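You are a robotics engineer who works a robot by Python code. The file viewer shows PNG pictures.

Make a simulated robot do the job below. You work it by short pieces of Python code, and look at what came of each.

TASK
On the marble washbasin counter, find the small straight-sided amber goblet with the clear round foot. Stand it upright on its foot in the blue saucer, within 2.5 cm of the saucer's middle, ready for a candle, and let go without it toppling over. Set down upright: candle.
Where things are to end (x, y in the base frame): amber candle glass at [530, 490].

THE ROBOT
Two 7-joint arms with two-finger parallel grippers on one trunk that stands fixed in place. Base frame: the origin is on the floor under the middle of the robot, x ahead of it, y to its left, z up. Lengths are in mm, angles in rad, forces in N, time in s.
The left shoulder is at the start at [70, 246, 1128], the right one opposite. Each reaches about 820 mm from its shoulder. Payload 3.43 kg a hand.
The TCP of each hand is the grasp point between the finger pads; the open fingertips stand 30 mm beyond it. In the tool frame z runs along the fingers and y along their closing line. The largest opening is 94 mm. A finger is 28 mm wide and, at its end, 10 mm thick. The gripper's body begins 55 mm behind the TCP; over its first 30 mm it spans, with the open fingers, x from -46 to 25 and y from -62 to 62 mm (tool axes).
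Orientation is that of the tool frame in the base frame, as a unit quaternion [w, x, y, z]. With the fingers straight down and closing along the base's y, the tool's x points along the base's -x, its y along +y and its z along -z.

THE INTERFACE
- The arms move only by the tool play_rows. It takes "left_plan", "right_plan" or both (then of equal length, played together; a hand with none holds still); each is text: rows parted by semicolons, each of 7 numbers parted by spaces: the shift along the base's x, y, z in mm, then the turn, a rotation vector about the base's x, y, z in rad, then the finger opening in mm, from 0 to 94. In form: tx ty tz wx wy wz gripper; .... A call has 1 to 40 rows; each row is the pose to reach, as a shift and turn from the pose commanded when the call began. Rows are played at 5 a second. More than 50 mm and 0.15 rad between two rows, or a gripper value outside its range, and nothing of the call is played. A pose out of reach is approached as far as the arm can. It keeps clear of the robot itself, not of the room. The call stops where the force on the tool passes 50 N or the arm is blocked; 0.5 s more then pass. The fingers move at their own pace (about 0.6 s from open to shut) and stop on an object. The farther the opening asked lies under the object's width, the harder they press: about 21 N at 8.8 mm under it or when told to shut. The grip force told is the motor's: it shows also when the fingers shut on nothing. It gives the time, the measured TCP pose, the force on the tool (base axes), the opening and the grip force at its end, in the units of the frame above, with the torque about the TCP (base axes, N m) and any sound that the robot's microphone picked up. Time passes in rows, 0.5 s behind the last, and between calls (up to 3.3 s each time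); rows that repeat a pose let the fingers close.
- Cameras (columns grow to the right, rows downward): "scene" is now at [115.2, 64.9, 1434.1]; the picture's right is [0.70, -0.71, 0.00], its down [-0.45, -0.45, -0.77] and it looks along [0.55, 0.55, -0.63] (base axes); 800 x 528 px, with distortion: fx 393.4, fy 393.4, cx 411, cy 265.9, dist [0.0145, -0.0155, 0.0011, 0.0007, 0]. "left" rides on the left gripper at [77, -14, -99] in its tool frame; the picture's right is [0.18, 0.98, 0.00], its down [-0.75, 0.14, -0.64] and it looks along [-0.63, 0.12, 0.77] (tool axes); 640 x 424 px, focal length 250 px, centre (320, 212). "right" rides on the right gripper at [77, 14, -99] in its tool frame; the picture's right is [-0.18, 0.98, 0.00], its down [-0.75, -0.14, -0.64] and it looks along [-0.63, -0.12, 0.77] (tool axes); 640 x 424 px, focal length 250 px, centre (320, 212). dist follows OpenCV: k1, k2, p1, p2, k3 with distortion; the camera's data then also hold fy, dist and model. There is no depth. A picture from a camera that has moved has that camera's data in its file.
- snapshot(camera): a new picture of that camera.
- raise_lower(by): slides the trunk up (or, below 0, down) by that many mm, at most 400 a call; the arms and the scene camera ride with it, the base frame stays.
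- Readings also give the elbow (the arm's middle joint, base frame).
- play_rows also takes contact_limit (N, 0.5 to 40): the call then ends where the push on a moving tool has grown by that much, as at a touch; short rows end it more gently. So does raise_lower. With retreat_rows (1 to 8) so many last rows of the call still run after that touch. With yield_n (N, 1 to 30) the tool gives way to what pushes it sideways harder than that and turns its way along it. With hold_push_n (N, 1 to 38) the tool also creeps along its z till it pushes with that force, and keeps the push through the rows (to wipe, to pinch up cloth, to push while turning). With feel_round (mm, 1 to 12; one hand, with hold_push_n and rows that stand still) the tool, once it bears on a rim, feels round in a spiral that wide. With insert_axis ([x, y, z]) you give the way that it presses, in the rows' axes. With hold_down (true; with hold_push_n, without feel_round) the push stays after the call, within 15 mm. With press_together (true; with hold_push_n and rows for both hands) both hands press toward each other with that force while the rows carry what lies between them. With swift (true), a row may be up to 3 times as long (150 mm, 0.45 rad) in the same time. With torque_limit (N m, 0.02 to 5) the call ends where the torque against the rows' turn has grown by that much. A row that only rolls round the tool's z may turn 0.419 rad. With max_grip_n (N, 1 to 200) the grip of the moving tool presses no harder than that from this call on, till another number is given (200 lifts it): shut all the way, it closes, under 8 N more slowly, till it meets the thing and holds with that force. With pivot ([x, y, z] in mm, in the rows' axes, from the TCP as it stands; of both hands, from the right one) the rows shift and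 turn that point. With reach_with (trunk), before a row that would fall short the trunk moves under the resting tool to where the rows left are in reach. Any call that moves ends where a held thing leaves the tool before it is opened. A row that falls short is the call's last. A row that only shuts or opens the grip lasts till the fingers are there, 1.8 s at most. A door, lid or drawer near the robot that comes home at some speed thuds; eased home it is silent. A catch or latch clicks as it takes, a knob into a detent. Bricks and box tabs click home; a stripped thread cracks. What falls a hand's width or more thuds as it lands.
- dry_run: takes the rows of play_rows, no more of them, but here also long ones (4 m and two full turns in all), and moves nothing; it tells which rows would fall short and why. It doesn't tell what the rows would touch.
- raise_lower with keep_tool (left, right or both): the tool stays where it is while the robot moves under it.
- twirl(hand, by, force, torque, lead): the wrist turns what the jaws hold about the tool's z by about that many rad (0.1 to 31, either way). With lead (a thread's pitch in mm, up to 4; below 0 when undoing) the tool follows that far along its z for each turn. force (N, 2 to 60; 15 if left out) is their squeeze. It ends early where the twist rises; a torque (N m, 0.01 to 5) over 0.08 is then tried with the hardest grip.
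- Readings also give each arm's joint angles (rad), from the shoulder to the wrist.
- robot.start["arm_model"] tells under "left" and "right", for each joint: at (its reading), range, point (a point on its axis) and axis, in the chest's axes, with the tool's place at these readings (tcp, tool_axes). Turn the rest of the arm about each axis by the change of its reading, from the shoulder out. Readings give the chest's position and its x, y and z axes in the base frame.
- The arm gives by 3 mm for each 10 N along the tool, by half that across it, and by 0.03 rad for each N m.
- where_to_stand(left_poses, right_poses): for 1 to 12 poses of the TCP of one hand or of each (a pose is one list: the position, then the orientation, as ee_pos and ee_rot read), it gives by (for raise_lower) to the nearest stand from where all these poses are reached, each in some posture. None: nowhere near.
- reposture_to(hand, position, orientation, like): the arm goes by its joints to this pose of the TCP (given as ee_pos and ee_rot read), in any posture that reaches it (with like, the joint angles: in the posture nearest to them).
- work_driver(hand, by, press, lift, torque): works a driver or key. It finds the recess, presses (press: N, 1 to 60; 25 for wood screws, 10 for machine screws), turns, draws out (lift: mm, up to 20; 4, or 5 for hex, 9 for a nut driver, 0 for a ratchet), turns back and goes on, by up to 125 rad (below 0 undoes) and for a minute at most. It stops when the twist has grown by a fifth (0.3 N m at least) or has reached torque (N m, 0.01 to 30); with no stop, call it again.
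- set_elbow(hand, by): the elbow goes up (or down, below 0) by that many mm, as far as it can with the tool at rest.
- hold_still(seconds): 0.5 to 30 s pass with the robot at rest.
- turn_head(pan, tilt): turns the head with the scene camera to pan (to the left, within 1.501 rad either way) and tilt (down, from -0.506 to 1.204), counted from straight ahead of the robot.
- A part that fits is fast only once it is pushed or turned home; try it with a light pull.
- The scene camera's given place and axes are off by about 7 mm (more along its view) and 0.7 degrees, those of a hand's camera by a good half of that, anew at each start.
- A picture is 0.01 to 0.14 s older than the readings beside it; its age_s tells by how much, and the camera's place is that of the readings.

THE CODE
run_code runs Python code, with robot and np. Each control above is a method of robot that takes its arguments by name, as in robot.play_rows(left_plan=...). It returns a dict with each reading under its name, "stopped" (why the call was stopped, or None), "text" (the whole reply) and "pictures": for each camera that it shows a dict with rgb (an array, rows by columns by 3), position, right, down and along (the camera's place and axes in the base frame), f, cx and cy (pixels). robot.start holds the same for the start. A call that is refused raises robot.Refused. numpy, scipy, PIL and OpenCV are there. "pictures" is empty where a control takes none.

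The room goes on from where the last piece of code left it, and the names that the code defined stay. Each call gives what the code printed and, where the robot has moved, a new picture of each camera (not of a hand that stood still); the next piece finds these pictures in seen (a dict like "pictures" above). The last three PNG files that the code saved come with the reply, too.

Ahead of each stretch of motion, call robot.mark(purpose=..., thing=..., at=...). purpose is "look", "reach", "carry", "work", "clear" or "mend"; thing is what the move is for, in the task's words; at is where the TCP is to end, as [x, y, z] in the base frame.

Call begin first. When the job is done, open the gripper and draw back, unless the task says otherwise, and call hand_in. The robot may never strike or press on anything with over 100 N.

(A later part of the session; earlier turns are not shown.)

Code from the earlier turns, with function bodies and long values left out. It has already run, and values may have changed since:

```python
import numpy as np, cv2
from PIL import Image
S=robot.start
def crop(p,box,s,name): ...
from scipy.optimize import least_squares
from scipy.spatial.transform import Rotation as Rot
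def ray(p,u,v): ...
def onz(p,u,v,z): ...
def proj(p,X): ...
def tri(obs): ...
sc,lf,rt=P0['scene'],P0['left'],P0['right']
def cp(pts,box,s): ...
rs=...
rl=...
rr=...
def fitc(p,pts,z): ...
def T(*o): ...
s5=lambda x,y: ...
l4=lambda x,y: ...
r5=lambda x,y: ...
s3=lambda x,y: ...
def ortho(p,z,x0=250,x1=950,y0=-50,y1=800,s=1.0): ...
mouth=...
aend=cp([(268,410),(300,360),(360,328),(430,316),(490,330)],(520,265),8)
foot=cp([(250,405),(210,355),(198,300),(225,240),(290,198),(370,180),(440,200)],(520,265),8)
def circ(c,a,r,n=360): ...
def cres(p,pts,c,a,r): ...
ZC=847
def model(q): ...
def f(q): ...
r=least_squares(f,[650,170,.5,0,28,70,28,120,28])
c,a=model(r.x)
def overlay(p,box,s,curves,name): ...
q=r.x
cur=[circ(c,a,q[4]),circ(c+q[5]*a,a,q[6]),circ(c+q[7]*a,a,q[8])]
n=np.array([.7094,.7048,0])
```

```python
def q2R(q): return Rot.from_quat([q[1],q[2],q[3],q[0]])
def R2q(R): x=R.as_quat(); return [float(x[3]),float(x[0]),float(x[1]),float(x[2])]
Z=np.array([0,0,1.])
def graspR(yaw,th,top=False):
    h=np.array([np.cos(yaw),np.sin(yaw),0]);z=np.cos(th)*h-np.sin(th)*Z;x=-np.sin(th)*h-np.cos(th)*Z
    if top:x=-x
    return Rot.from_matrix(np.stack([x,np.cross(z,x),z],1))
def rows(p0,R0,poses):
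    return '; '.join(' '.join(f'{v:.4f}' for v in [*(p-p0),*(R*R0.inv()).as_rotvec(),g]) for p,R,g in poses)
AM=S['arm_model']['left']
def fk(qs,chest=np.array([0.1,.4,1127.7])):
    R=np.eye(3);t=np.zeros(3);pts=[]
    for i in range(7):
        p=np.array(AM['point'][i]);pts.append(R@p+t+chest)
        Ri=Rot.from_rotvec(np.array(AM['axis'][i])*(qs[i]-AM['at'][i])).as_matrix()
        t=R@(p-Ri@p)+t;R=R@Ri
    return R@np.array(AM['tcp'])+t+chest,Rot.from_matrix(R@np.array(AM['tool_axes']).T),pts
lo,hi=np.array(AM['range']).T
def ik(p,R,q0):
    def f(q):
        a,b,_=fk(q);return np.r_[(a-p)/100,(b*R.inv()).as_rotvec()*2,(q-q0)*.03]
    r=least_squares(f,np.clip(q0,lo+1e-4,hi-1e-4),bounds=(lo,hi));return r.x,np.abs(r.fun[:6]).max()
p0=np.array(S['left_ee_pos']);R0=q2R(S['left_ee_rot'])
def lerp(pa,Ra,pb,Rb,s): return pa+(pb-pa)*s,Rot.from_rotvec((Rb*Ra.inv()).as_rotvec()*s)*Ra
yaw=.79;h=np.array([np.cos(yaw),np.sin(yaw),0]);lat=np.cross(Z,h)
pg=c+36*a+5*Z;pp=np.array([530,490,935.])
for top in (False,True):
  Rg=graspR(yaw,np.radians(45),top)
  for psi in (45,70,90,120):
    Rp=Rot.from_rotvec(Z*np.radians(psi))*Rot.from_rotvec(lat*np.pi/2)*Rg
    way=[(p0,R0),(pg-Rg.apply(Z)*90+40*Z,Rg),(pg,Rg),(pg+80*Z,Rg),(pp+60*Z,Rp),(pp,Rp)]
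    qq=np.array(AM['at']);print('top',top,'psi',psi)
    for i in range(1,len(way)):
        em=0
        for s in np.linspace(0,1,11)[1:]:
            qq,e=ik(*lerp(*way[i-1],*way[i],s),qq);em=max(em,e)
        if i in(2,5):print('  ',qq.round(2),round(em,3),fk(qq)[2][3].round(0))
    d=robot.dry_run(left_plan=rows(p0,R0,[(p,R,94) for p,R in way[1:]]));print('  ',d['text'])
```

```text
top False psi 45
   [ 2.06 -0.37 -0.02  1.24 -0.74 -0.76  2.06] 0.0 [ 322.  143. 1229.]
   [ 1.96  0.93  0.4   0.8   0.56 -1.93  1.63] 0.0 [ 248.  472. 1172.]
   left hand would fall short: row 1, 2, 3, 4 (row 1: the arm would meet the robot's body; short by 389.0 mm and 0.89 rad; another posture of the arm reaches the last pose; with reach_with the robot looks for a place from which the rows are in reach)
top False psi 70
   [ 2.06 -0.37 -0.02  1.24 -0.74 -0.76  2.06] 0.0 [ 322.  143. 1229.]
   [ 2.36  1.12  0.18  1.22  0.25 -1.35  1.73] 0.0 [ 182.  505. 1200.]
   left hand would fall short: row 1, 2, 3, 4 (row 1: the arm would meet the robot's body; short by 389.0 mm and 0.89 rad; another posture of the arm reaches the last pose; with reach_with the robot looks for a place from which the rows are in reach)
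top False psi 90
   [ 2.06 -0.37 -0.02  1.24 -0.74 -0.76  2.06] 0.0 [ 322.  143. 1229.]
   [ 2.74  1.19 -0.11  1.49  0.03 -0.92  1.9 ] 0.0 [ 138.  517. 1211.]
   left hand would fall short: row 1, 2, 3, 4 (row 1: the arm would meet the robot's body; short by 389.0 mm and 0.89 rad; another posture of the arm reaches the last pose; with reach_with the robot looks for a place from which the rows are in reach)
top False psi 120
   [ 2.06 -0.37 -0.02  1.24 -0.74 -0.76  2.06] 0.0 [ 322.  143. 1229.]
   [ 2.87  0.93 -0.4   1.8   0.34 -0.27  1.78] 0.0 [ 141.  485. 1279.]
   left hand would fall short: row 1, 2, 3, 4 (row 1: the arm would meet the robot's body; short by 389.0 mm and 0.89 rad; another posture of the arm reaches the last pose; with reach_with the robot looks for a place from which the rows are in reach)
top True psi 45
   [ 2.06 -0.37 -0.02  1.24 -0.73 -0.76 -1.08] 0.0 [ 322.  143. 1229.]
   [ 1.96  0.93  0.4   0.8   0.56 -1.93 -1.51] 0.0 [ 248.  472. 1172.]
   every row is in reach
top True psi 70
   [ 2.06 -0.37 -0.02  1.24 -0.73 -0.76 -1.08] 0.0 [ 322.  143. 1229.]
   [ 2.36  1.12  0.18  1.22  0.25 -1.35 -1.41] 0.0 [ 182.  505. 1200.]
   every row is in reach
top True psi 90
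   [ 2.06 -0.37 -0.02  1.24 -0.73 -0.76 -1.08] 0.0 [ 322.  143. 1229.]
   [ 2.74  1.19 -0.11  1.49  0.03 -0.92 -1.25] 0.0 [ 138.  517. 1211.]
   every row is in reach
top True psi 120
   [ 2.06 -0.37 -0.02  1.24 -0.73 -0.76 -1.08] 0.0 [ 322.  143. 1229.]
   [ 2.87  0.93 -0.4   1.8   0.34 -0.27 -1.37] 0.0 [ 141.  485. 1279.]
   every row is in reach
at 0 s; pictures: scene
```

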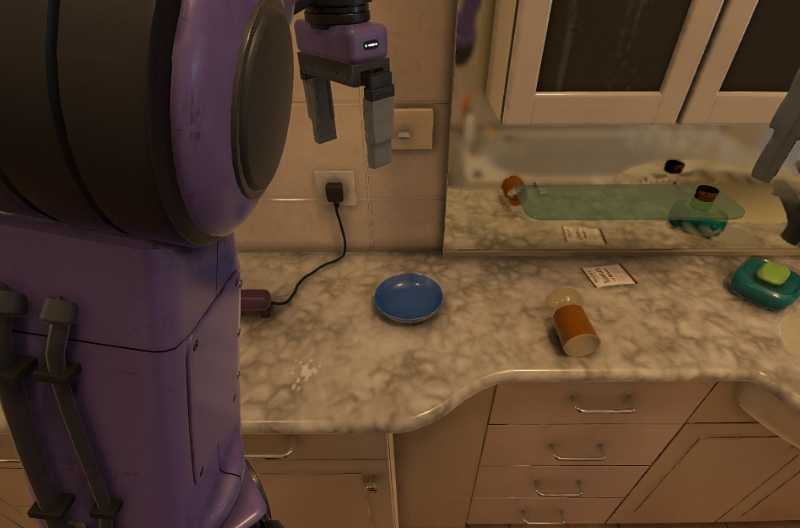

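```python
TH=np.radians(45)
Rg=graspR(yaw,TH,True)
pre=pg-Rg.apply(Z)*85+25*Z
def ease(n,acc=.25):
    t=(np.arange(n)+.5)/n;v=np.minimum(1,np.minimum(t,1-t)/acc);v=np.sin(v*np.pi/2);return np.cumsum(v)/v.sum()
def bez(P,s):
    P=[np.array(p,float) for p in P]
    while len(P)>1:P=[P[i]*(1-s)+P[i+1]*s for i in range(len(P)-1)]
    return P[0]
def steps(p0,R0,poses):
    L=[(p0,R0,0)]+poses
    return max(np.linalg.norm(L[i+1][0]-L[i][0]) for i in range(len(poses))),max((L[i+1][1]*L[i][1].inv()).magnitude() for i in range(len(poses)))
path=[(bez([p0,[520,330,1090],pre],s),lerp(p0,R0,pre,Rg,s)[1],94) for s in ease(23)]
print(pre,steps(p0,R0,path))
d=robot.dry_run(left_plan=rows(p0,R0,path));print({k:v for k,v in d.items() if k!='pictures'})
qq=np.array(AM['at'])
for p,R,g in path:
    qq,e=ik(p,R,qq);pts=fk(qq)[2];print(qq.round(2),round(e,3),pts[3].round(0),pts[5].round(0))
```

```text
[633.99  152.917 970.722] (np.float64(26.168973559163753), 0.12822871831464322)
{'stopped': None, 'text': 'every row is in reach', 'every row is in reach': ''}
[ 2.95 -0.18 -0.79  1.49  0.92 -2.02 -0.1 ] 0.0 [ 144.  216. 1408.] [ 391.  438. 1461.]
[ 2.94 -0.19 -0.78  1.51  0.9  -1.98 -0.15] 0.0 [ 147.  211. 1406.] [ 398.  429. 1453.]
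[ 2.93 -0.22 -0.75  1.54  0.87 -1.92 -0.23] 0.0 [ 151.  203. 1404.] [ 409.  416. 1441.]
[ 2.91 -0.25 -0.71  1.57  0.82 -1.84 -0.33] 0.0 [ 156.  193. 1401.] [ 421.  398. 1425.]
[ 2.89 -0.29 -0.67  1.61  0.78 -1.75 -0.44] 0.0 [ 162.  181. 1396.] [ 435.  376. 1406.]
[ 2.87 -0.33 -0.63  1.64  0.74 -1.66 -0.55] 0.0 [ 168.  170. 1391.] [ 449.  354. 1386.]
[ 2.85 -0.36 -0.58  1.66  0.7  -1.58 -0.64] 0.0 [ 173.  159. 1385.] [ 461.  331. 1366.]
[ 2.83 -0.4  -0.53  1.68  0.66 -1.49 -0.74] 0.0 [ 179.  148. 1379.] [ 472.  308. 1346.]
[ 2.82 -0.4  -0.45  1.7   0.57 -1.41 -0.79] 0.0 [ 181.  145. 1377.] [ 482.  285. 1326.]
[ 2.81 -0.4  -0.37  1.7   0.48 -1.32 -0.84] 0.0 [ 184.  143. 1375.] [ 491.  262. 1306.]
[ 2.79 -0.4  -0.3   1.71  0.39 -1.25 -0.88] 0.0 [ 189.  141. 1372.] [ 498.  240. 1286.]
[ 2.77 -0.4  -0.24  1.7   0.3  -1.18 -0.91] 0.0 [ 195.  140. 1368.] [ 505.  218. 1266.]
[ 2.74 -0.4  -0.18  1.7   0.2  -1.11 -0.94] 0.0 [ 201.  138. 1364.] [ 510.  197. 1246.]
[ 2.71 -0.4  -0.12  1.68  0.1  -1.06 -0.96] 0.0 [ 209.  137. 1359.] [ 515.  176. 1227.]
[ 2.67 -0.4  -0.07  1.66 -0.   -1.01 -0.97] 0.0 [ 217.  135. 1353.] [ 519.  157. 1208.]
[ 2.63 -0.4  -0.02  1.64 -0.11 -0.97 -0.99] 0.0 [ 226.  134. 1346.] [ 523.  138. 1189.]
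[ 2.58 -0.4   0.02  1.61 -0.22 -0.94 -1.  ] 0.0 [ 236.  133. 1338.] [ 527.  120. 1171.]
[ 2.54 -0.4   0.06  1.58 -0.33 -0.91 -1.01] 0.0 [ 246.  132. 1330.] [ 530.  103. 1153.]
[ 2.49 -0.4   0.09  1.54 -0.44 -0.89 -1.02] 0.0 [ 255.  131. 1320.] [ 533.   87. 1137.]
[ 2.44 -0.4   0.12  1.51 -0.52 -0.88 -1.04] 0.0 [ 263.  130. 1312.] [ 535.   75. 1124.]
[ 2.41 -0.4   0.14  1.48 -0.59 -0.87 -1.06] 0.0 [ 269.  130. 1305.] [ 538.   65. 1113.]
[ 2.38 -0.4   0.15  1.46 -0.63 -0.87 -1.07] 0.0 [ 273.  129. 1300.] [ 539.   59. 1107.]
[ 2.38 -0.4   0.15  1.45 -0.64 -0.87 -1.08] 0.0 [ 275.  129. 1299.] [ 539.   57. 1105.]
at 0 s; pictures: scene
```

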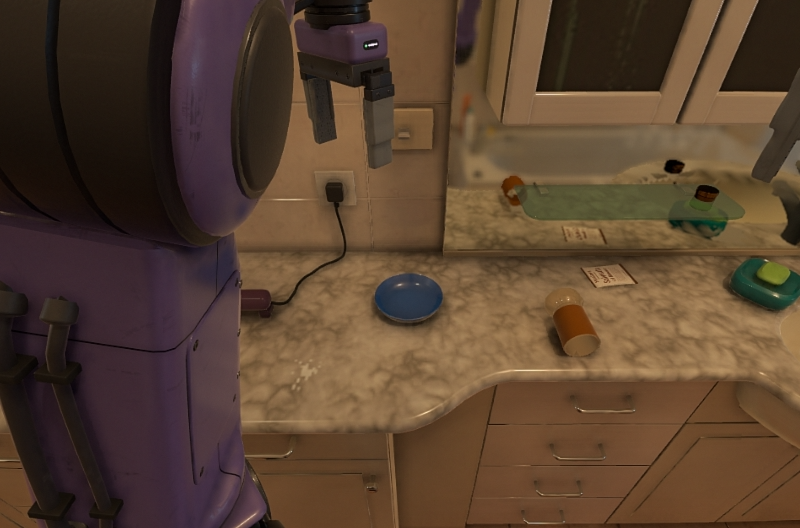

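```python
robot.mark(purpose='reach',thing='amber goblet',at=[float(v) for v in pg])
r1=robot.play_rows(left_plan=rows(p0,R0,path));print(r1['text'])
pc,Rc=pre.copy(),Rg
```

```text
time_s: 5.0
left_ee_pos: [633.4, 154.3, 972.0]
left_ee_rot: [-0.148, 0.854, 0.354, 0.352]
left_force: [-0.4, -0.5, -1.1]
left_moment: [0.01, 0.02, 0.01]
left_grip_width: 94.2
left_finger_force: 0.0
left_joint angles: [2.339, -0.22, 0.323, 1.461, -0.876, -1.033, -0.92]
left_elbow: [290.2, 174.2, 1303.3]
right_ee_pos: [424.2, 19.7, 1358.2]
right_ee_rot: [0.001, 0.0, 1.0, 0.0]
right_force: [-0.5, 0.4, 0.6]
right_moment: [0.04, 0.01, -0.03]
right_grip_width: 94.2
right_finger_force: 0.1
right_joint angles: [2.71, -0.213, 0.796, 0.649, 1.025, -2.766, 1.929]
right_elbow: [205.4, -163.2, 1370.9]
left joints allow a turn about the tool's z of: [2.269, -0.524]
trunk travel left (down, up): [-708.0, 132.0]
chest position: [0.2, 0.3, 1127.4]
chest axes: [[1.0, 0.0, -0.0002], [0.0, 1.0, -0.0001], [0.0002, 0.0001, 1.0]]
head pan, tilt: [0.782, 0.686]
at 5 s; pictures: scene, left
```

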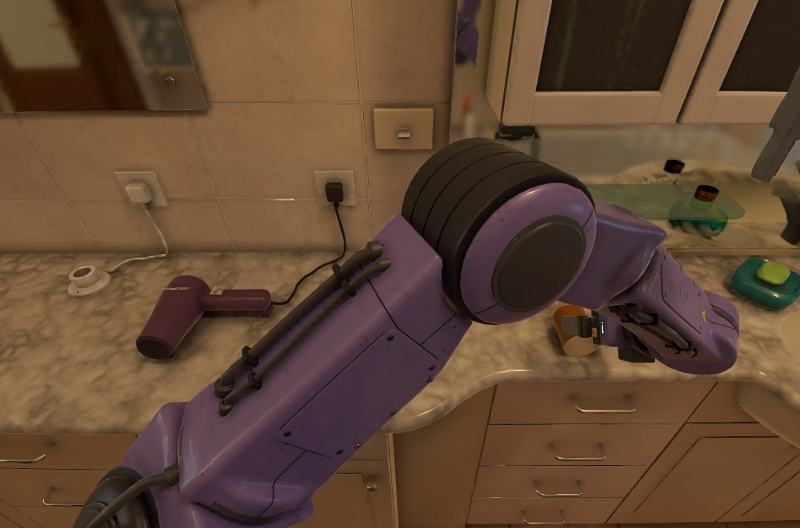

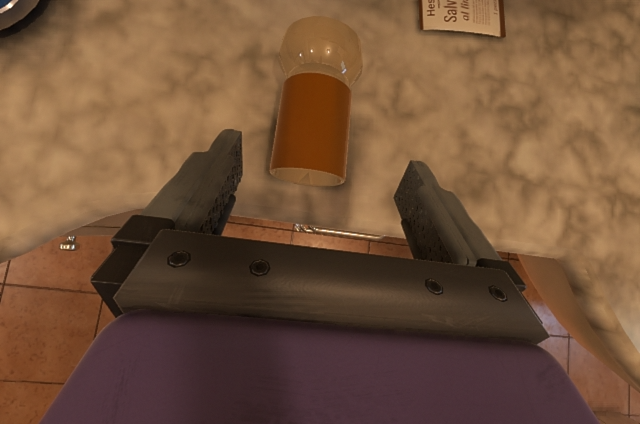

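```python
l1=seen['left'];sc1=seen['scene'];print({k:v for k,v in l1.items() if k!='rgb'})
crop(l1,(250,5,390,195),6,'a.png');overlay(l1,(250,5,390,195),6,cur,'b.png')
for z in (835,840,845,850,855):
    out=[]
    for (x0,x1,y0,y1) in [(560,680,300,400)]:
        g=[cv2.cvtColor(ortho(p,z,x0,x1,y0,y1),cv2.COLOR_RGB2GRAY).astype(np.float32) for p in (sc,lf,rt,l1)]
        g=[cv2.GaussianBlur(a_,(0,0),1.5)-cv2.GaussianBlur(a_,(0,0),8) for a_ in g]
        for i in range(3):
            m=cv2.matchTemplate(g[i],g[3][20:-20,20:-20],cv2.TM_CCOEFF_NORMED);k=np.unravel_index(m.argmax(),m.shape);out.append((int(k[0])-20,int(k[1])-20,round(float(m.max()),2)))
    print(z,out)
```

```text
{'position': array([ 611.6,  151.5, 1096.9]), 'right': array([ 0.789, -0.602,  0.126]), 'down': array([-0.597, -0.799, -0.078]), 'along': array([ 0.148, -0.014, -0.989]), 'f': 249.7, 'cx': 320.0, 'cy': 212.0, 'age_s': 0.047}
835 [(-10, 20, 0.88), (-3, 20, 0.45), (-6, 17, 0.91)]
840 [(-6, 20, 0.93), (-1, 20, 0.9), (-4, 16, 0.93)]
845 [(-2, 18, 0.94), (1, 17, 0.96), (-2, 15, 0.94)]
850 [(2, 17, 0.95), (4, 12, 0.97), (0, 14, 0.95)]
855 [(7, 15, 0.96), (7, 7, 0.97), (2, 12, 0.97)]
at 5 s; pictures: a.png, b.png
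```

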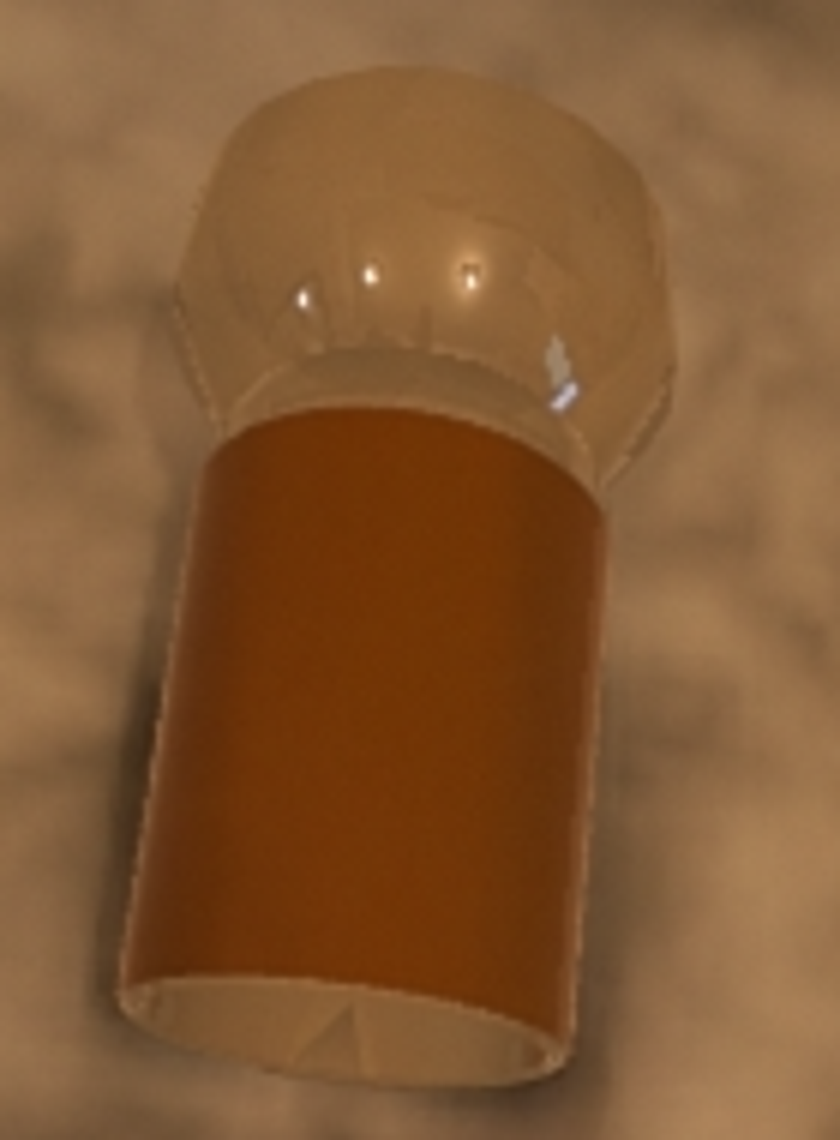

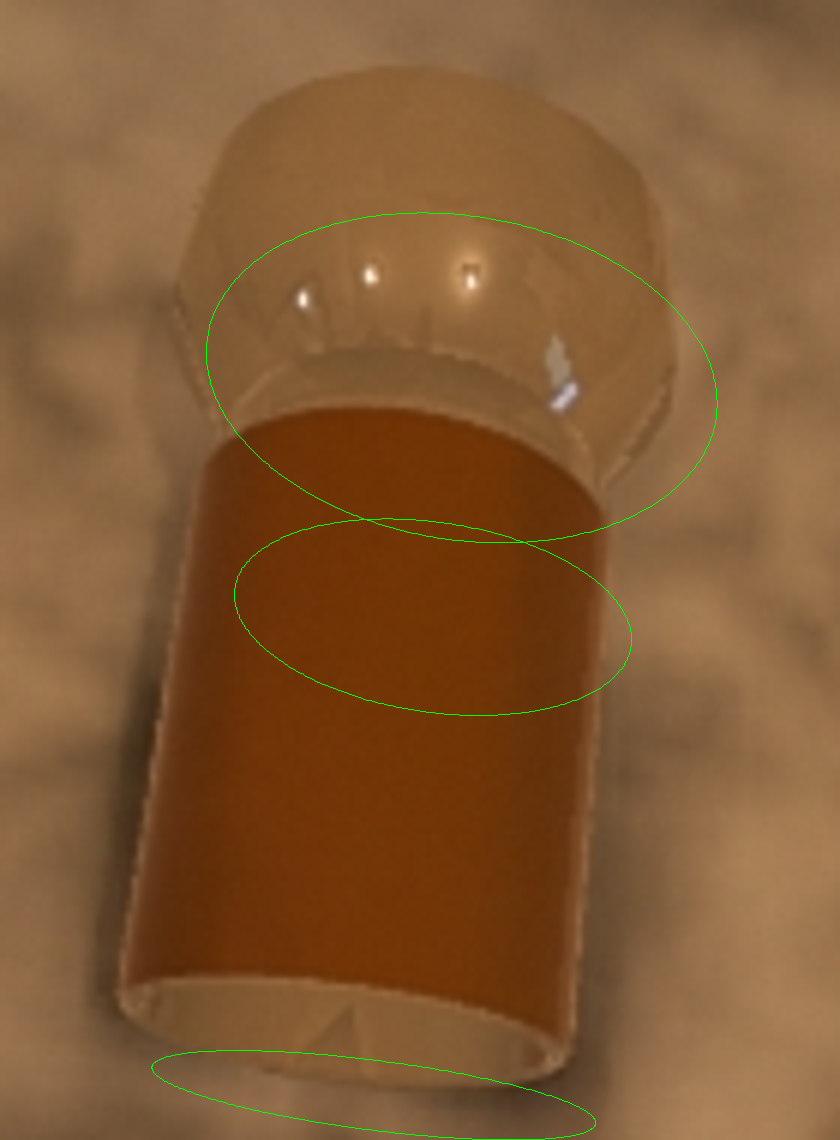

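```python
pl=np.array(r1['left_ee_pos']);Rl=q2R(r1['left_ee_rot'])
print(Rl.inv().apply(l1['position']-pl),R0.inv().apply(lf['position']-p0),Rg.inv().apply(l1['position']-pre))
def camR(p): 
    return Rot.from_matrix(np.stack([p['right'],p['down'],p['along']],1))
print((Rl.inv()*camR(l1)).as_matrix(),(R0.inv()*camR(lf)).as_matrix())
def fing(p,R,w=47.1): return [p+R.apply([[14,s*w,-20],[14,s*w,30],[-14,s*w,30],[-14,s*w,-20]]) for s in(-1,1)]
overlay(l1,(170,110,470,280),5,fing(l1['position']-Rl.apply([77,-14,-99]),Rl),'a.png')
overlay(sc,(285,40,415,180),7,fing(p0,R0),'b.png')
Image.fromarray(np.hstack([ortho(sc,855,450,950,-50,550),ortho(l1,855,450,950,-50,550)])).save('c.png')
```

```text
[  75.801  -13.915 -100.716] [  78.931  -15.442 -100.   ] [  77.367  -14.908 -101.077]
[[ 0.184 -0.754 -0.631]
 [ 0.983  0.141  0.118]
 [ 0.    -0.641  0.767]] [[ 0.182 -0.754 -0.632]
 [ 0.983  0.139  0.117]
 [ 0.    -0.642  0.766]]
at 5 s; pictures: a.png, b.png, c.png
```

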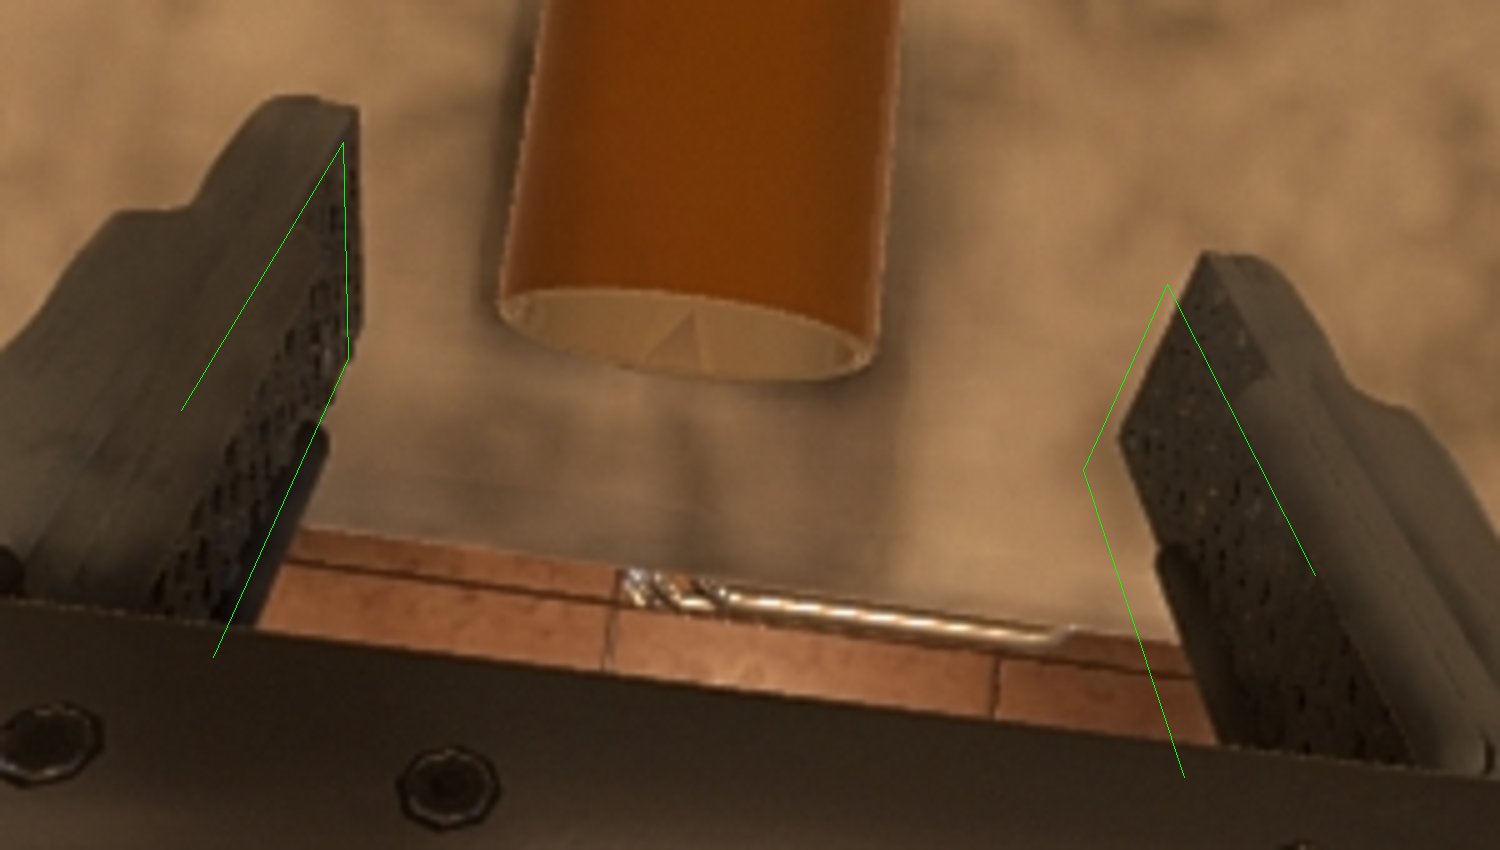

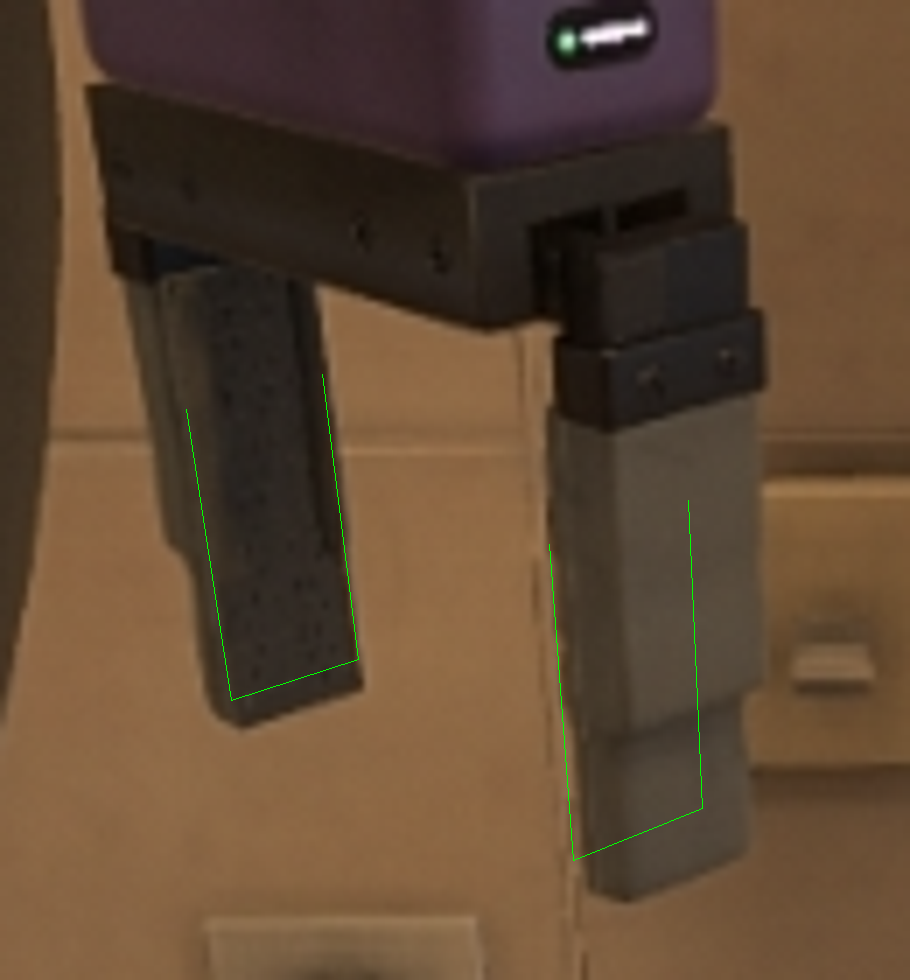

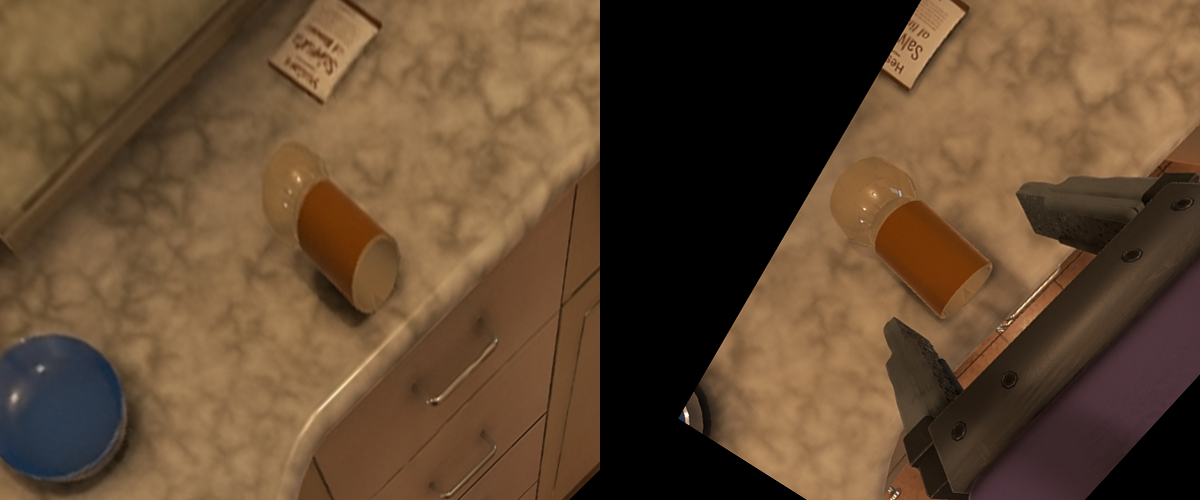

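```python
cams={'sc':sc,'lf':lf,'rt':rt,'l1':l1};kind={'sc':0,'lf':1,'rt':2,'l1':1}
X0,X1,Y0,Y1=250,950,-50,800;ZO=853
def hp(p):
    g=cv2.cvtColor(ortho(p,ZO),cv2.COLOR_RGB2GRAY).astype(np.float32);return cv2.GaussianBlur(g,(0,0),1.5)-cv2.GaussianBlur(g,(0,0),7)
G={k:hp(p) for k,p in cams.items()}
tracks=[]
for i in range(50,650,25):
  for j in range(50,800,25):
    x,y=X1-i,Y1-j;nn=n[0]*x+n[1]*y
    if nn>850 or (nn<590 and not(y>340 and nn>480)):continue
    if np.hypot(x-538,y-495)<115:continue
    if abs((np.array([x,y,0])-[700,220,0])@lat)<80 and nn<790:continue
    if np.hypot(x-905,y-225)<85:continue
    t=G['sc'][i-20:i+21,j-20:j+21];tr={'sc':proj(sc,np.array([x,y,ZO],float))[0]}
    if t.std()>6:continue
    for k in('lf','rt','l1'):
        m=cv2.matchTemplate(G[k][i-45:i+46,j-45:j+46],t,cv2.TM_CCOEFF_NORMED);u,v=np.unravel_index(m.argmax(),m.shape)
        if m.max()>.85 and 0<u<50 and 0<v<50:
            du=.5*(m[u-1,v]-m[u+1,v])/(m[u-1,v]-2*m[u,v]+m[u+1,v]);dv=.5*(m[u,v-1]-m[u,v+1])/(m[u,v-1]-2*m[u,v]+m[u,v+1])
            tr[k]=proj(cams[k],np.array([x-(u+du-25),y-(v+dv-25),ZO]))[0]
    if len(tr)>1:tracks.append(tr)
print(len(tracks),{k:sum(k in t for t in tracks) for k in cams})
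def adj(p,e,w=np.zeros(6)):
    M=np.stack([p['right'],p['down'],p['along']],1);M2=Rot.from_rotvec(w[3:]).as_matrix()@M@Rot.from_rotvec(e[3:]).as_matrix()
    o=dict(p);o['position']=p['position']+M@e[:3]+w[:3];o['right'],o['down'],o['along']=M2.T;return o
tips=np.array([[14,-47.1,30],[-14,-47.1,30],[14,47.1,30],[-14,47.1,30]])
tl=np.array(cp([(357,107),(363,325),(1205,252),(1118,438)],(170,110),5))
ts=np.array(cp([(243,729),(364,688)],(285,40),7))
def rays(p,uv):
    uv=np.asarray(uv,float)
    if 'dist' in p:
        K=np.array([[p['f'],0,p['cx']],[0,p['fy'],p['cy']],[0,0,1]]);xy=cv2.undistortPoints(uv[:,None],K,np.array(p['dist']))[:,0]
    else: xy=(uv-[p['cx'],p['cy']])/p['f']
    return xy[:,:1]*p['right']+xy[:,1:]*p['down']+p['along']
def onzs(p,uv,z): d=rays(p,uv);return p['position']+d*(z-p['position'][2])/d[:,2:]
pairs={k:(np.array([t['sc'] for t in tracks if k in t]),np.array([t[k] for t in tracks if k in t])) for k in('lf','rt','l1')}
def getc(v):
    E=v[:18].reshape(3,6);W={'lf':v[23:29],'l1':v[29:35]}
    return {k:adj(p,E[kind[k]],W.get(k,np.zeros(6))) for k,p in cams.items()}
def fb(v):
    E=v[:18].reshape(3,6);C=getc(v);z=v[18];res=[]
    for k,(ua,ub) in pairs.items(): res.append((onzs(C['sc'],ua,z)-onzs(C[k],ub,z))[:,:2].ravel()/1.0)
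    res.append((proj(adj(l1,E[1]),l1['position']+Rl.apply(tips-[77,-14,-99]))-tl).ravel()/1.5)
    res.append((proj(C['sc'],p0+R0.apply(tips[2:]))-ts).ravel()/2)
    for k,pts in(('sc',rs),('lf',rl),('rt',rr)):res.append((np.linalg.norm(onzs(C[k],pts,v[21])[:,:2]-v[19:21],axis=1)-v[22])/1)
    res+= [E[0]/[5,5,8,.008,.008,.008],E[1]/[3,3,4,.005,.005,.005],E[2]/[3,3,4,.006,.006,.006],v[23:35]/np.tile([1,1,1,.003,.003,.003],2)]
    return np.concatenate(res)
v0=np.zeros(35);v0[18:23]=[852,530,490,872,70]
rb=least_squares(fb,v0,loss='soft_l1',x_scale='jac');V=rb.x;print(V[:18].reshape(3,6),V[18:23],V[23:],rb.fun.std());print(np.sqrt(np.diag(np.linalg.inv(rb.jac.T@rb.jac)))[18:23])
C=getc(V);ZC=V[18]
m1=cp([(118,1000),(160,980),(250,974),(350,982),(450,1000),(530,1025),(571,1055),(520,1082),(430,1089),(300,1076),(190,1048)],(250,5),6)
a1=cp([(207,462),(250,428),(310,408),(370,406),(450,420),(530,452),(600,510)],(250,5),6)
f1=cp([(235,130),(280,95),(340,72),(410,65),(490,78),(560,110),(625,160)],(250,5),6)
fs=cp([(225,240),(290,198),(370,180),(420,188)],(520,265),8)
def fg(q):
    c=q[:3];a=np.array([np.cos(q[3])*np.cos(q[4]),np.sin(q[3])*np.cos(q[4]),np.sin(q[4])]);r,l_,r_,L,R=q[5:]
    out=[]
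    for p,pts,cc,rr_ in[(C['sc'],mouth,c,r),(C['l1'],m1,c,r),(C['sc'],aend,c+l_*a,r_),(C['l1'],a1,c+l_*a,r_),(C['sc'],fs,c+L*a,R),(C['l1'],f1,c+L*a,R)]:
        uv=proj(p,circ(cc,a,rr_,720))
        for pt in pts:
            k=np.linalg.norm(uv[:-1]-pt,axis=1).argmin();t=uv[k+1]-uv[k];dd=np.array(pt)-uv[k];out.append((t[0]*dd[1]-t[1]*dd[0])/np.linalg.norm(t))
    return np.array(out)
rg=least_squares(fg,[652,175,883,.8,0,32,75,31,125,32],x_scale='jac');q=rg.x;print(q,rg.fun.std())
c=q[:3];a=np.array([np.cos(q[3])*np.cos(q[4]),np.sin(q[3])*np.cos(q[4]),np.sin(q[4])])
print('low mouth',c[2]-q[5],'low foot',(c+q[8]*a)[2]-q[9])
cur=[circ(c,a,q[5]),circ(c+q[6]*a,a,q[7]),circ(c+q[8]*a,a,q[9])]
overlay(C['sc'],(520,265,630,375),8,cur,'a.png');overlay(C['l1'],(250,5,390,195),6,cur,'b.png');overlay(C['rt'],(380,110,460,190),8,cur,'c.png')
```

```text
196 {'sc': 196, 'lf': 145, 'rt': 123, 'l1': 78}
[[ -1.846  -7.726  21.212   0.008  -0.003  -0.001]
 [ -3.331   3.571   3.664   0.003  -0.     -0.001]
 [ 19.835 -11.292  -2.36   -0.011  -0.     -0.003]] [882.008 519.514 479.806 905.346  65.371] [  1.033  -1.494  -2.653  -0.001  -0.004  -0.002 -12.533   0.649  11.171
   0.023  -0.003   0.004] 4.17684189907387
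[5.878 3.498 3.341 5.638 0.833]
[632.227 182.092 911.757   0.808   0.031  29.597  67.849  28.088 107.246
  31.695] 0.690112408268062
low mouth 882.16006631621 low foot 883.3778093231039
at 5 s; pictures: a.png, b.png, c.png
```

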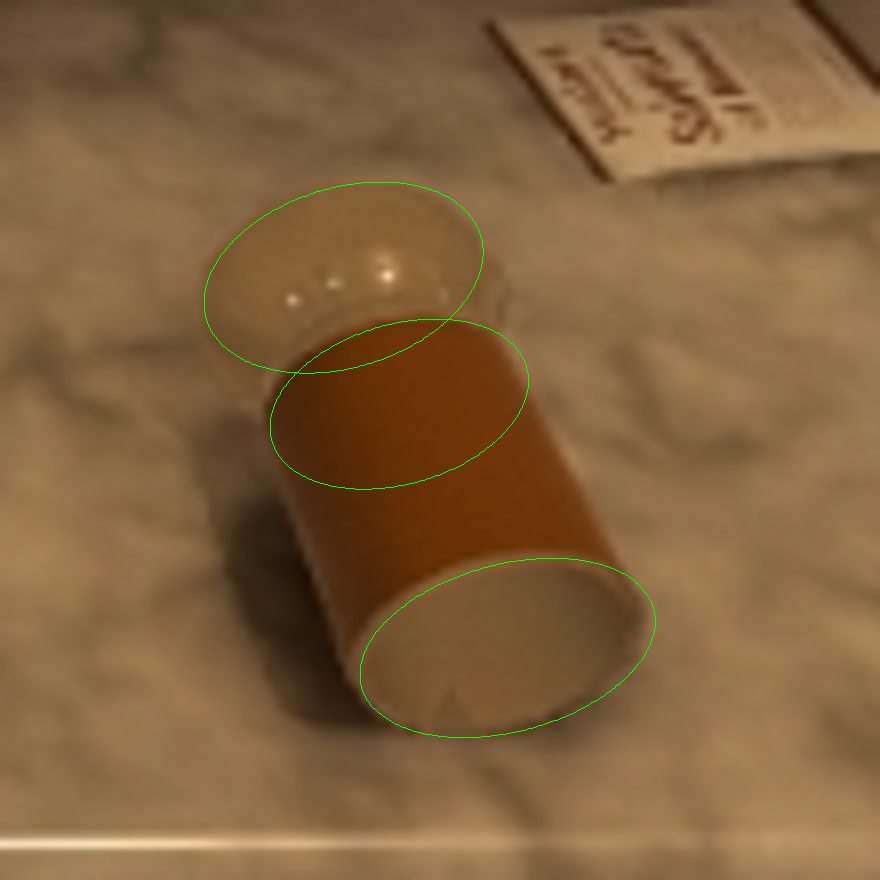

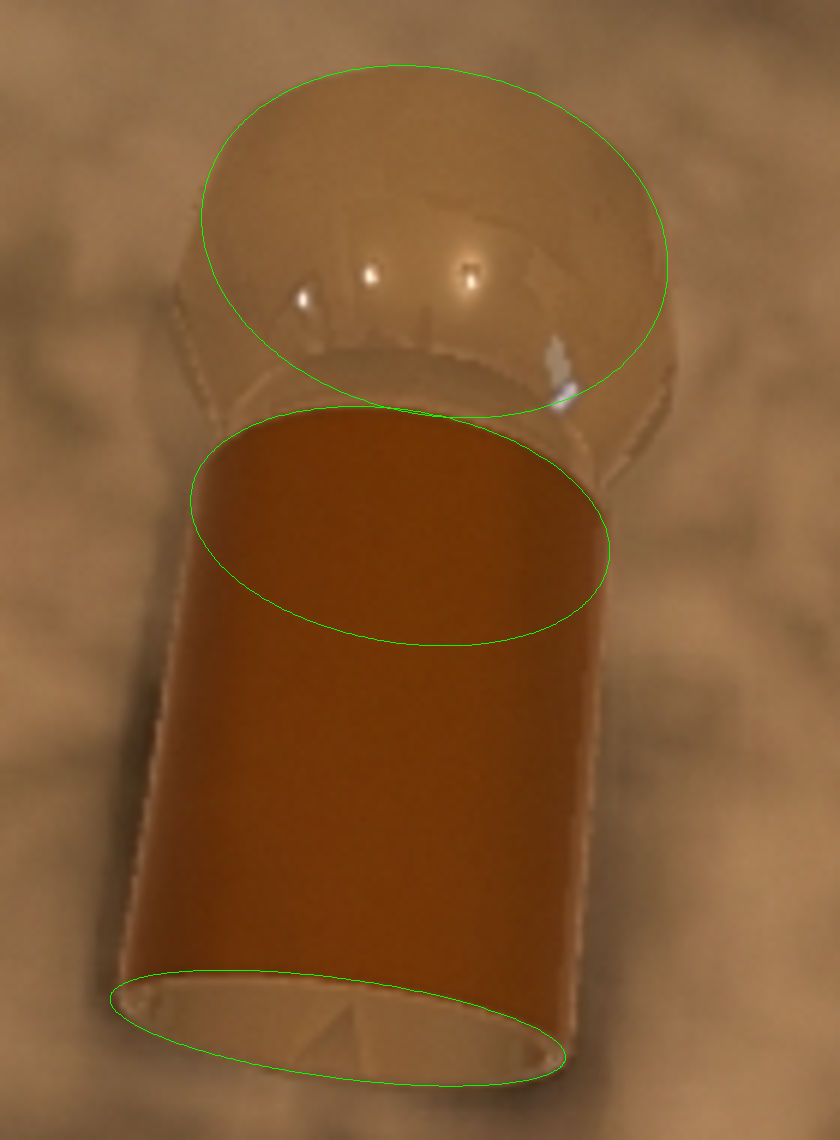

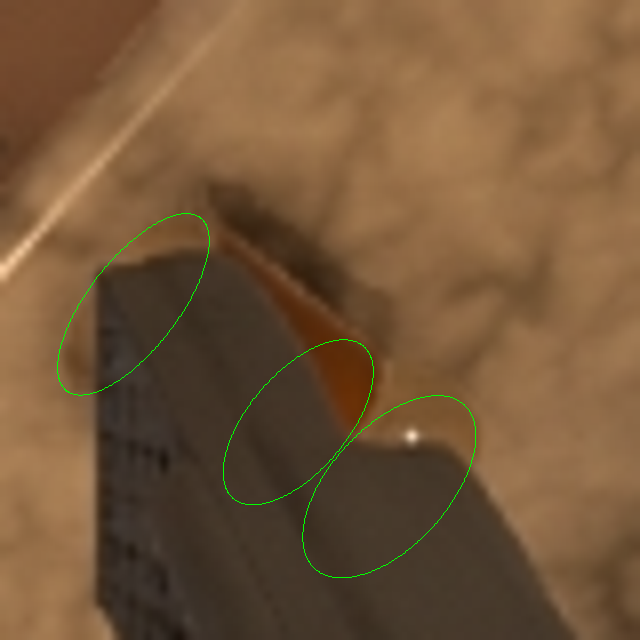

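```python
pairs0=dict(pairs)
for k,(ua,ub) in pairs0.items():
    A=onzs(sc,ua,853)[:,:2];B=onzs(cams[k],ub,853)[:,:2]
    H,m=cv2.findHomography(A,B,cv2.RANSAC,1.5);m=m.ravel()>0;pairs[k]=(ua[m],ub[m])
    print(k,m.sum(),len(m),(cv2.perspectiveTransform(A[m][None],H)[0]-B[m]).std(),(B-A)[m].mean(0),(B-A)[m].std(0))
def fb(v,sig=1.0,parts=False):
    E=v[:18].reshape(3,6);C=getc(v);z=v[18];res=[]
    for k,(ua,ub) in pairs.items(): res.append((proj(C['sc'],onzs(C[k],ub,z))-ua).ravel()/sig)
    res.append((proj(adj(l1,E[1]),l1['position']+Rl.apply(tips-[77,-14,-99]))-tl).ravel()/1.5)
    res.append((proj(C['sc'],p0+R0.apply(tips[2:]))-ts).ravel()/2)
    for k,pts in(('sc',rs),('lf',rl),('rt',rr)):res.append((np.linalg.norm(onzs(C[k],pts,v[21])[:,:2]-v[19:21],axis=1)/v[22]-1)*70/1.5)
    res+= [E[0]/[5,5,8,.008,.008,.008],E[1]/[3,3,4,.005,.005,.005],E[2]/[3,3,4,.006,.006,.006],v[23:35]/np.tile([1.5,1.5,1.5,.003,.003,.003],2)]
    return res if parts else np.concatenate(res)
for sig in(.4,2,1):
    rb=least_squares(fb,v0,x_scale='jac',args=(sig,));V=rb.x;print(sig,V[:18].reshape(3,6),V[18:23],V[23:],[round(float(np.sqrt((x**2).mean())),2) for x in fb(V,sig,True)]);print(np.sqrt(np.diag(np.linalg.inv(rb.jac.T@rb.jac)))[18:23])
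    C=getc(V);ZC=V[18]
    rg=least_squares(fg,[652,175,883,.8,0,32,75,31,125,32],x_scale='jac');q=rg.x;print('goblet',q,rg.fun.std())
    c=q[:3];a=np.array([np.cos(q[3])*np.cos(q[4]),np.sin(q[3])*np.cos(q[4]),np.sin(q[4])])
    print('low mouth',c[2]-q[5],'low foot',(c+q[8]*a)[2]-q[9])
cur=[circ(c,a,q[5]),circ(c+q[6]*a,a,q[7]),circ(c+q[8]*a,a,q[9])]
overlay(C['sc'],(520,265,630,375),8,cur,'a.png');overlay(C['l1'],(250,5,390,195),6,cur,'b.png')
```

```text
lf 145 145 0.19841690930905026 [-1.366  7.953] [1.445 1.489]
rt 104 123 0.16310739326861262 [3.154 3.648] [1.916 0.41 ]
l1 54 78 0.2262744051841346 [ 9.075 12.294] [4.744 3.356]
0.4 [[ 1.211 -0.962  3.623  0.008 -0.006  0.001]
 [-2.657  3.319  3.48   0.    -0.002  0.002]
 [ 2.83  -0.528 -4.336 -0.003  0.003 -0.004]] [858.608 527.813 487.421 883.747  68.891] [ 0.257  0.711  0.347  0.001  0.001  0.001 -0.224 -1.146 -0.034 -0.
  0.001 -0.   ] [0.2, 0.16, 0.28, 0.48, 0.33, 0.59, 0.37, 0.3, 0.54, 0.71, 0.71, 0.31]
[2.07  1.504 1.588 2.21  0.389]
goblet [646.268 175.688 890.33    0.808   0.01   31.065  71.54   29.374 112.622
  33.419] 0.25622396105788103
low mouth 859.2646426325676 low foot 858.032133023099
2 [[ 0.504 -1.855  3.742  0.007 -0.005  0.001]
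 [-2.904  2.967  3.561 -0.002 -0.     0.003]
 [ 1.563 -0.3   -3.367 -0.003  0.005 -0.003]] [858.172 528.391 487.715 883.267  68.971] [-0.007  0.455  0.092  0.001  0.     0.    -0.055 -0.721 -0.003 -0.001
  0.    -0.001] [0.05, 0.06, 0.06, 0.46, 0.26, 0.57, 0.37, 0.27, 0.49, 0.73, 0.58, 0.2]
[2.434 1.767 1.818 2.569 0.427]
goblet [646.629 175.942 890.139   0.807   0.009  31.101  71.6    29.374 112.645
  33.468] 0.2514112269099808
low mouth 859.0383376097834 low foot 857.6515723115463
1 [[ 0.935 -1.188  3.644  0.008 -0.005  0.001]
 [-2.804  3.099  3.513 -0.001 -0.001  0.003]
 [ 2.164 -0.473 -3.955 -0.003  0.004 -0.003]] [858.384 528.159 487.644 883.551  68.945] [ 0.091  0.553  0.223  0.001  0.     0.    -0.101 -0.873 -0.017 -0.
  0.    -0.001] [0.08, 0.08, 0.12, 0.47, 0.3, 0.58, 0.37, 0.28, 0.53, 0.72, 0.65, 0.24]
[2.206 1.624 1.702 2.334 0.404]
goblet [646.488 175.864 890.208   0.807   0.009  31.085  71.582  29.376 112.641
  33.454] 0.2514903885300432
low mouth 859.1222693284024 low foot 857.7834518488215
at 5 s; pictures: a.png, b.png
```

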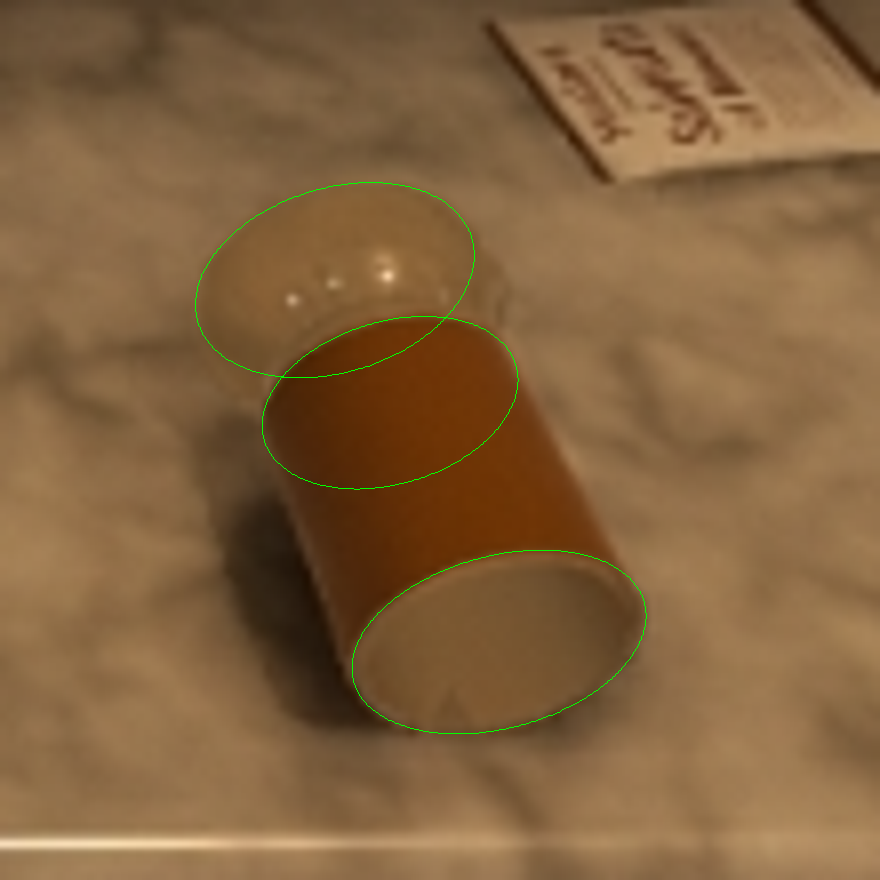

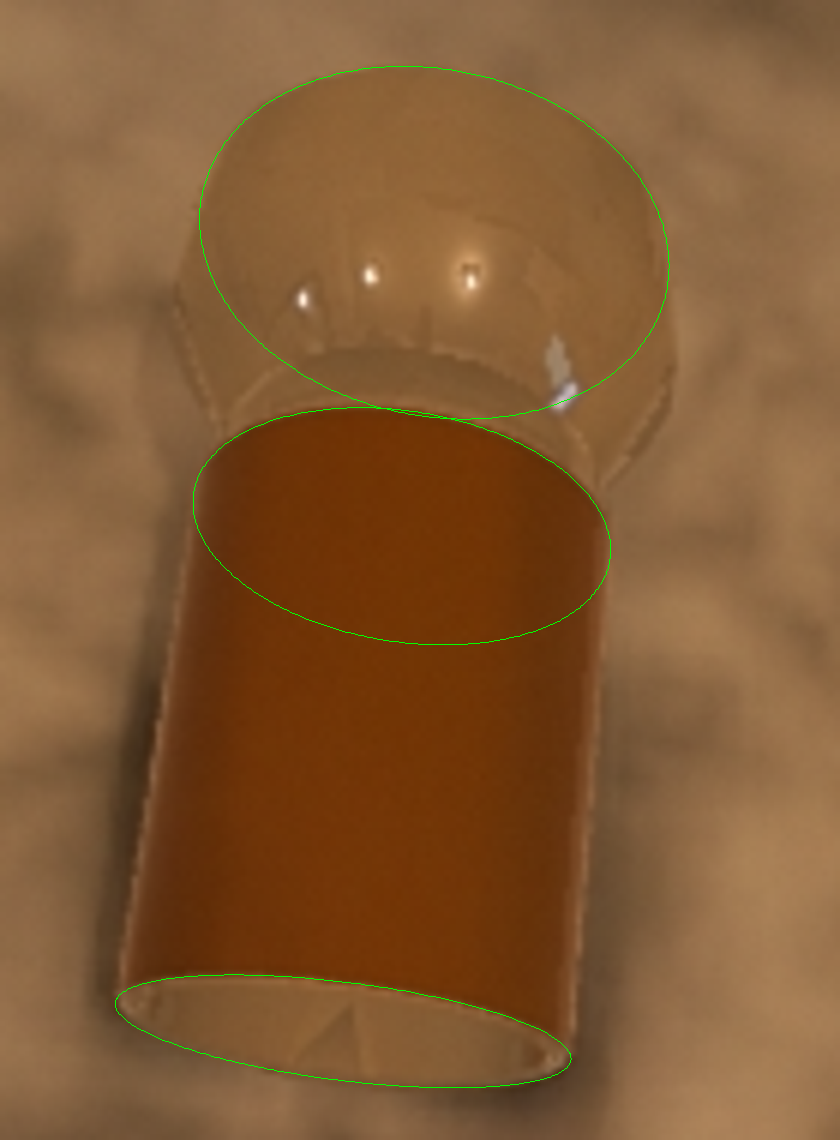

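```python
yaw=q[3];h=np.array([np.cos(yaw),np.sin(yaw),0]);lat=np.cross(Z,h)
print((Rl*Rc.inv()).as_rotvec())
pc=np.array([633.,153.3,971.6])
Rg=graspR(yaw,TH,True);pg=c+40*a+5*Z
path=[(bez([pc,pg-Rg.apply(Z)*40,pg],s),lerp(pc,Rc,pg,Rg,s)[1],94) for s in ease(9,.35)]
print(pg,steps(pc,Rc,path))
d=robot.dry_run(left_plan=rows(pc,Rc,path));print(d['text'])
if d['text'].startswith('every'):
    robot.mark(purpose='reach',thing='amber goblet',at=[float(v) for v in pg])
    r2=robot.play_rows(left_plan=rows(pc,Rc,path));print(r2['text'][:420]);pc,Rc=pg.copy(),Rg
    if r2['stopped'] is None and np.linalg.norm(r2['left_force'])<5 and np.linalg.norm(np.array(r2['left_ee_pos'])-pg)<5:
        r3=robot.play_rows(left_plan='0 0 0 0 0 0 0',max_grip_n=20);print(r3['text'][:420])
```

```text
[ 0.001  0.004 -0.003]
[674.152 204.753 895.574] (np.float64(15.861726569787312), 0.0025257681242425016)
every row is in reach
time_s: 7.3
left_ee_pos: [674.4, 204.2, 896.6]
left_ee_rot: [-0.152, 0.851, 0.363, 0.348]
left_force: [-0.1, -0.2, -0.4]
left_moment: [-0.03, -0.01, -0.02]
left_grip_width: 94.2
left_finger_force: 0.0
left_joint angles: [2.079, -0.183, 0.188, 1.26, -0.977, -0.92, -0.949]
left_elbow: [331.4, 186.4, 1241.9]
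right_ee_pos: [424.3, 19.7, 1358.2]
right_ee_rot: [0.001, 0.0, 1.0, 0.0]
right_force: [0.1, -0.1, 0.0]
right_mome
time_s: 8.3
left_ee_pos: [674.6, 204.0, 896.6]
left_ee_rot: [-0.15, 0.852, 0.361, 0.349]
left_force: [-0.6, -0.5, 0.5]
left_mean force: [0.06, -0.09, 0.43]
left_moment: [-0.06, -0.03, -0.06]
left_grip_width: 62.3
left_finger_force: 20.3
left_joint angles: [2.079, -0.185, 0.187, 1.26, -0.979, -0.92, -0.951]
left_elbow: [332.4, 187.6, 1238.4]
right_ee_pos: [424.1, 19.6, 1358.2]
right_ee_rot: [0.001, 0.0, 1.0, 0.0]
righ
at 8 s; pictures: scene, left
```

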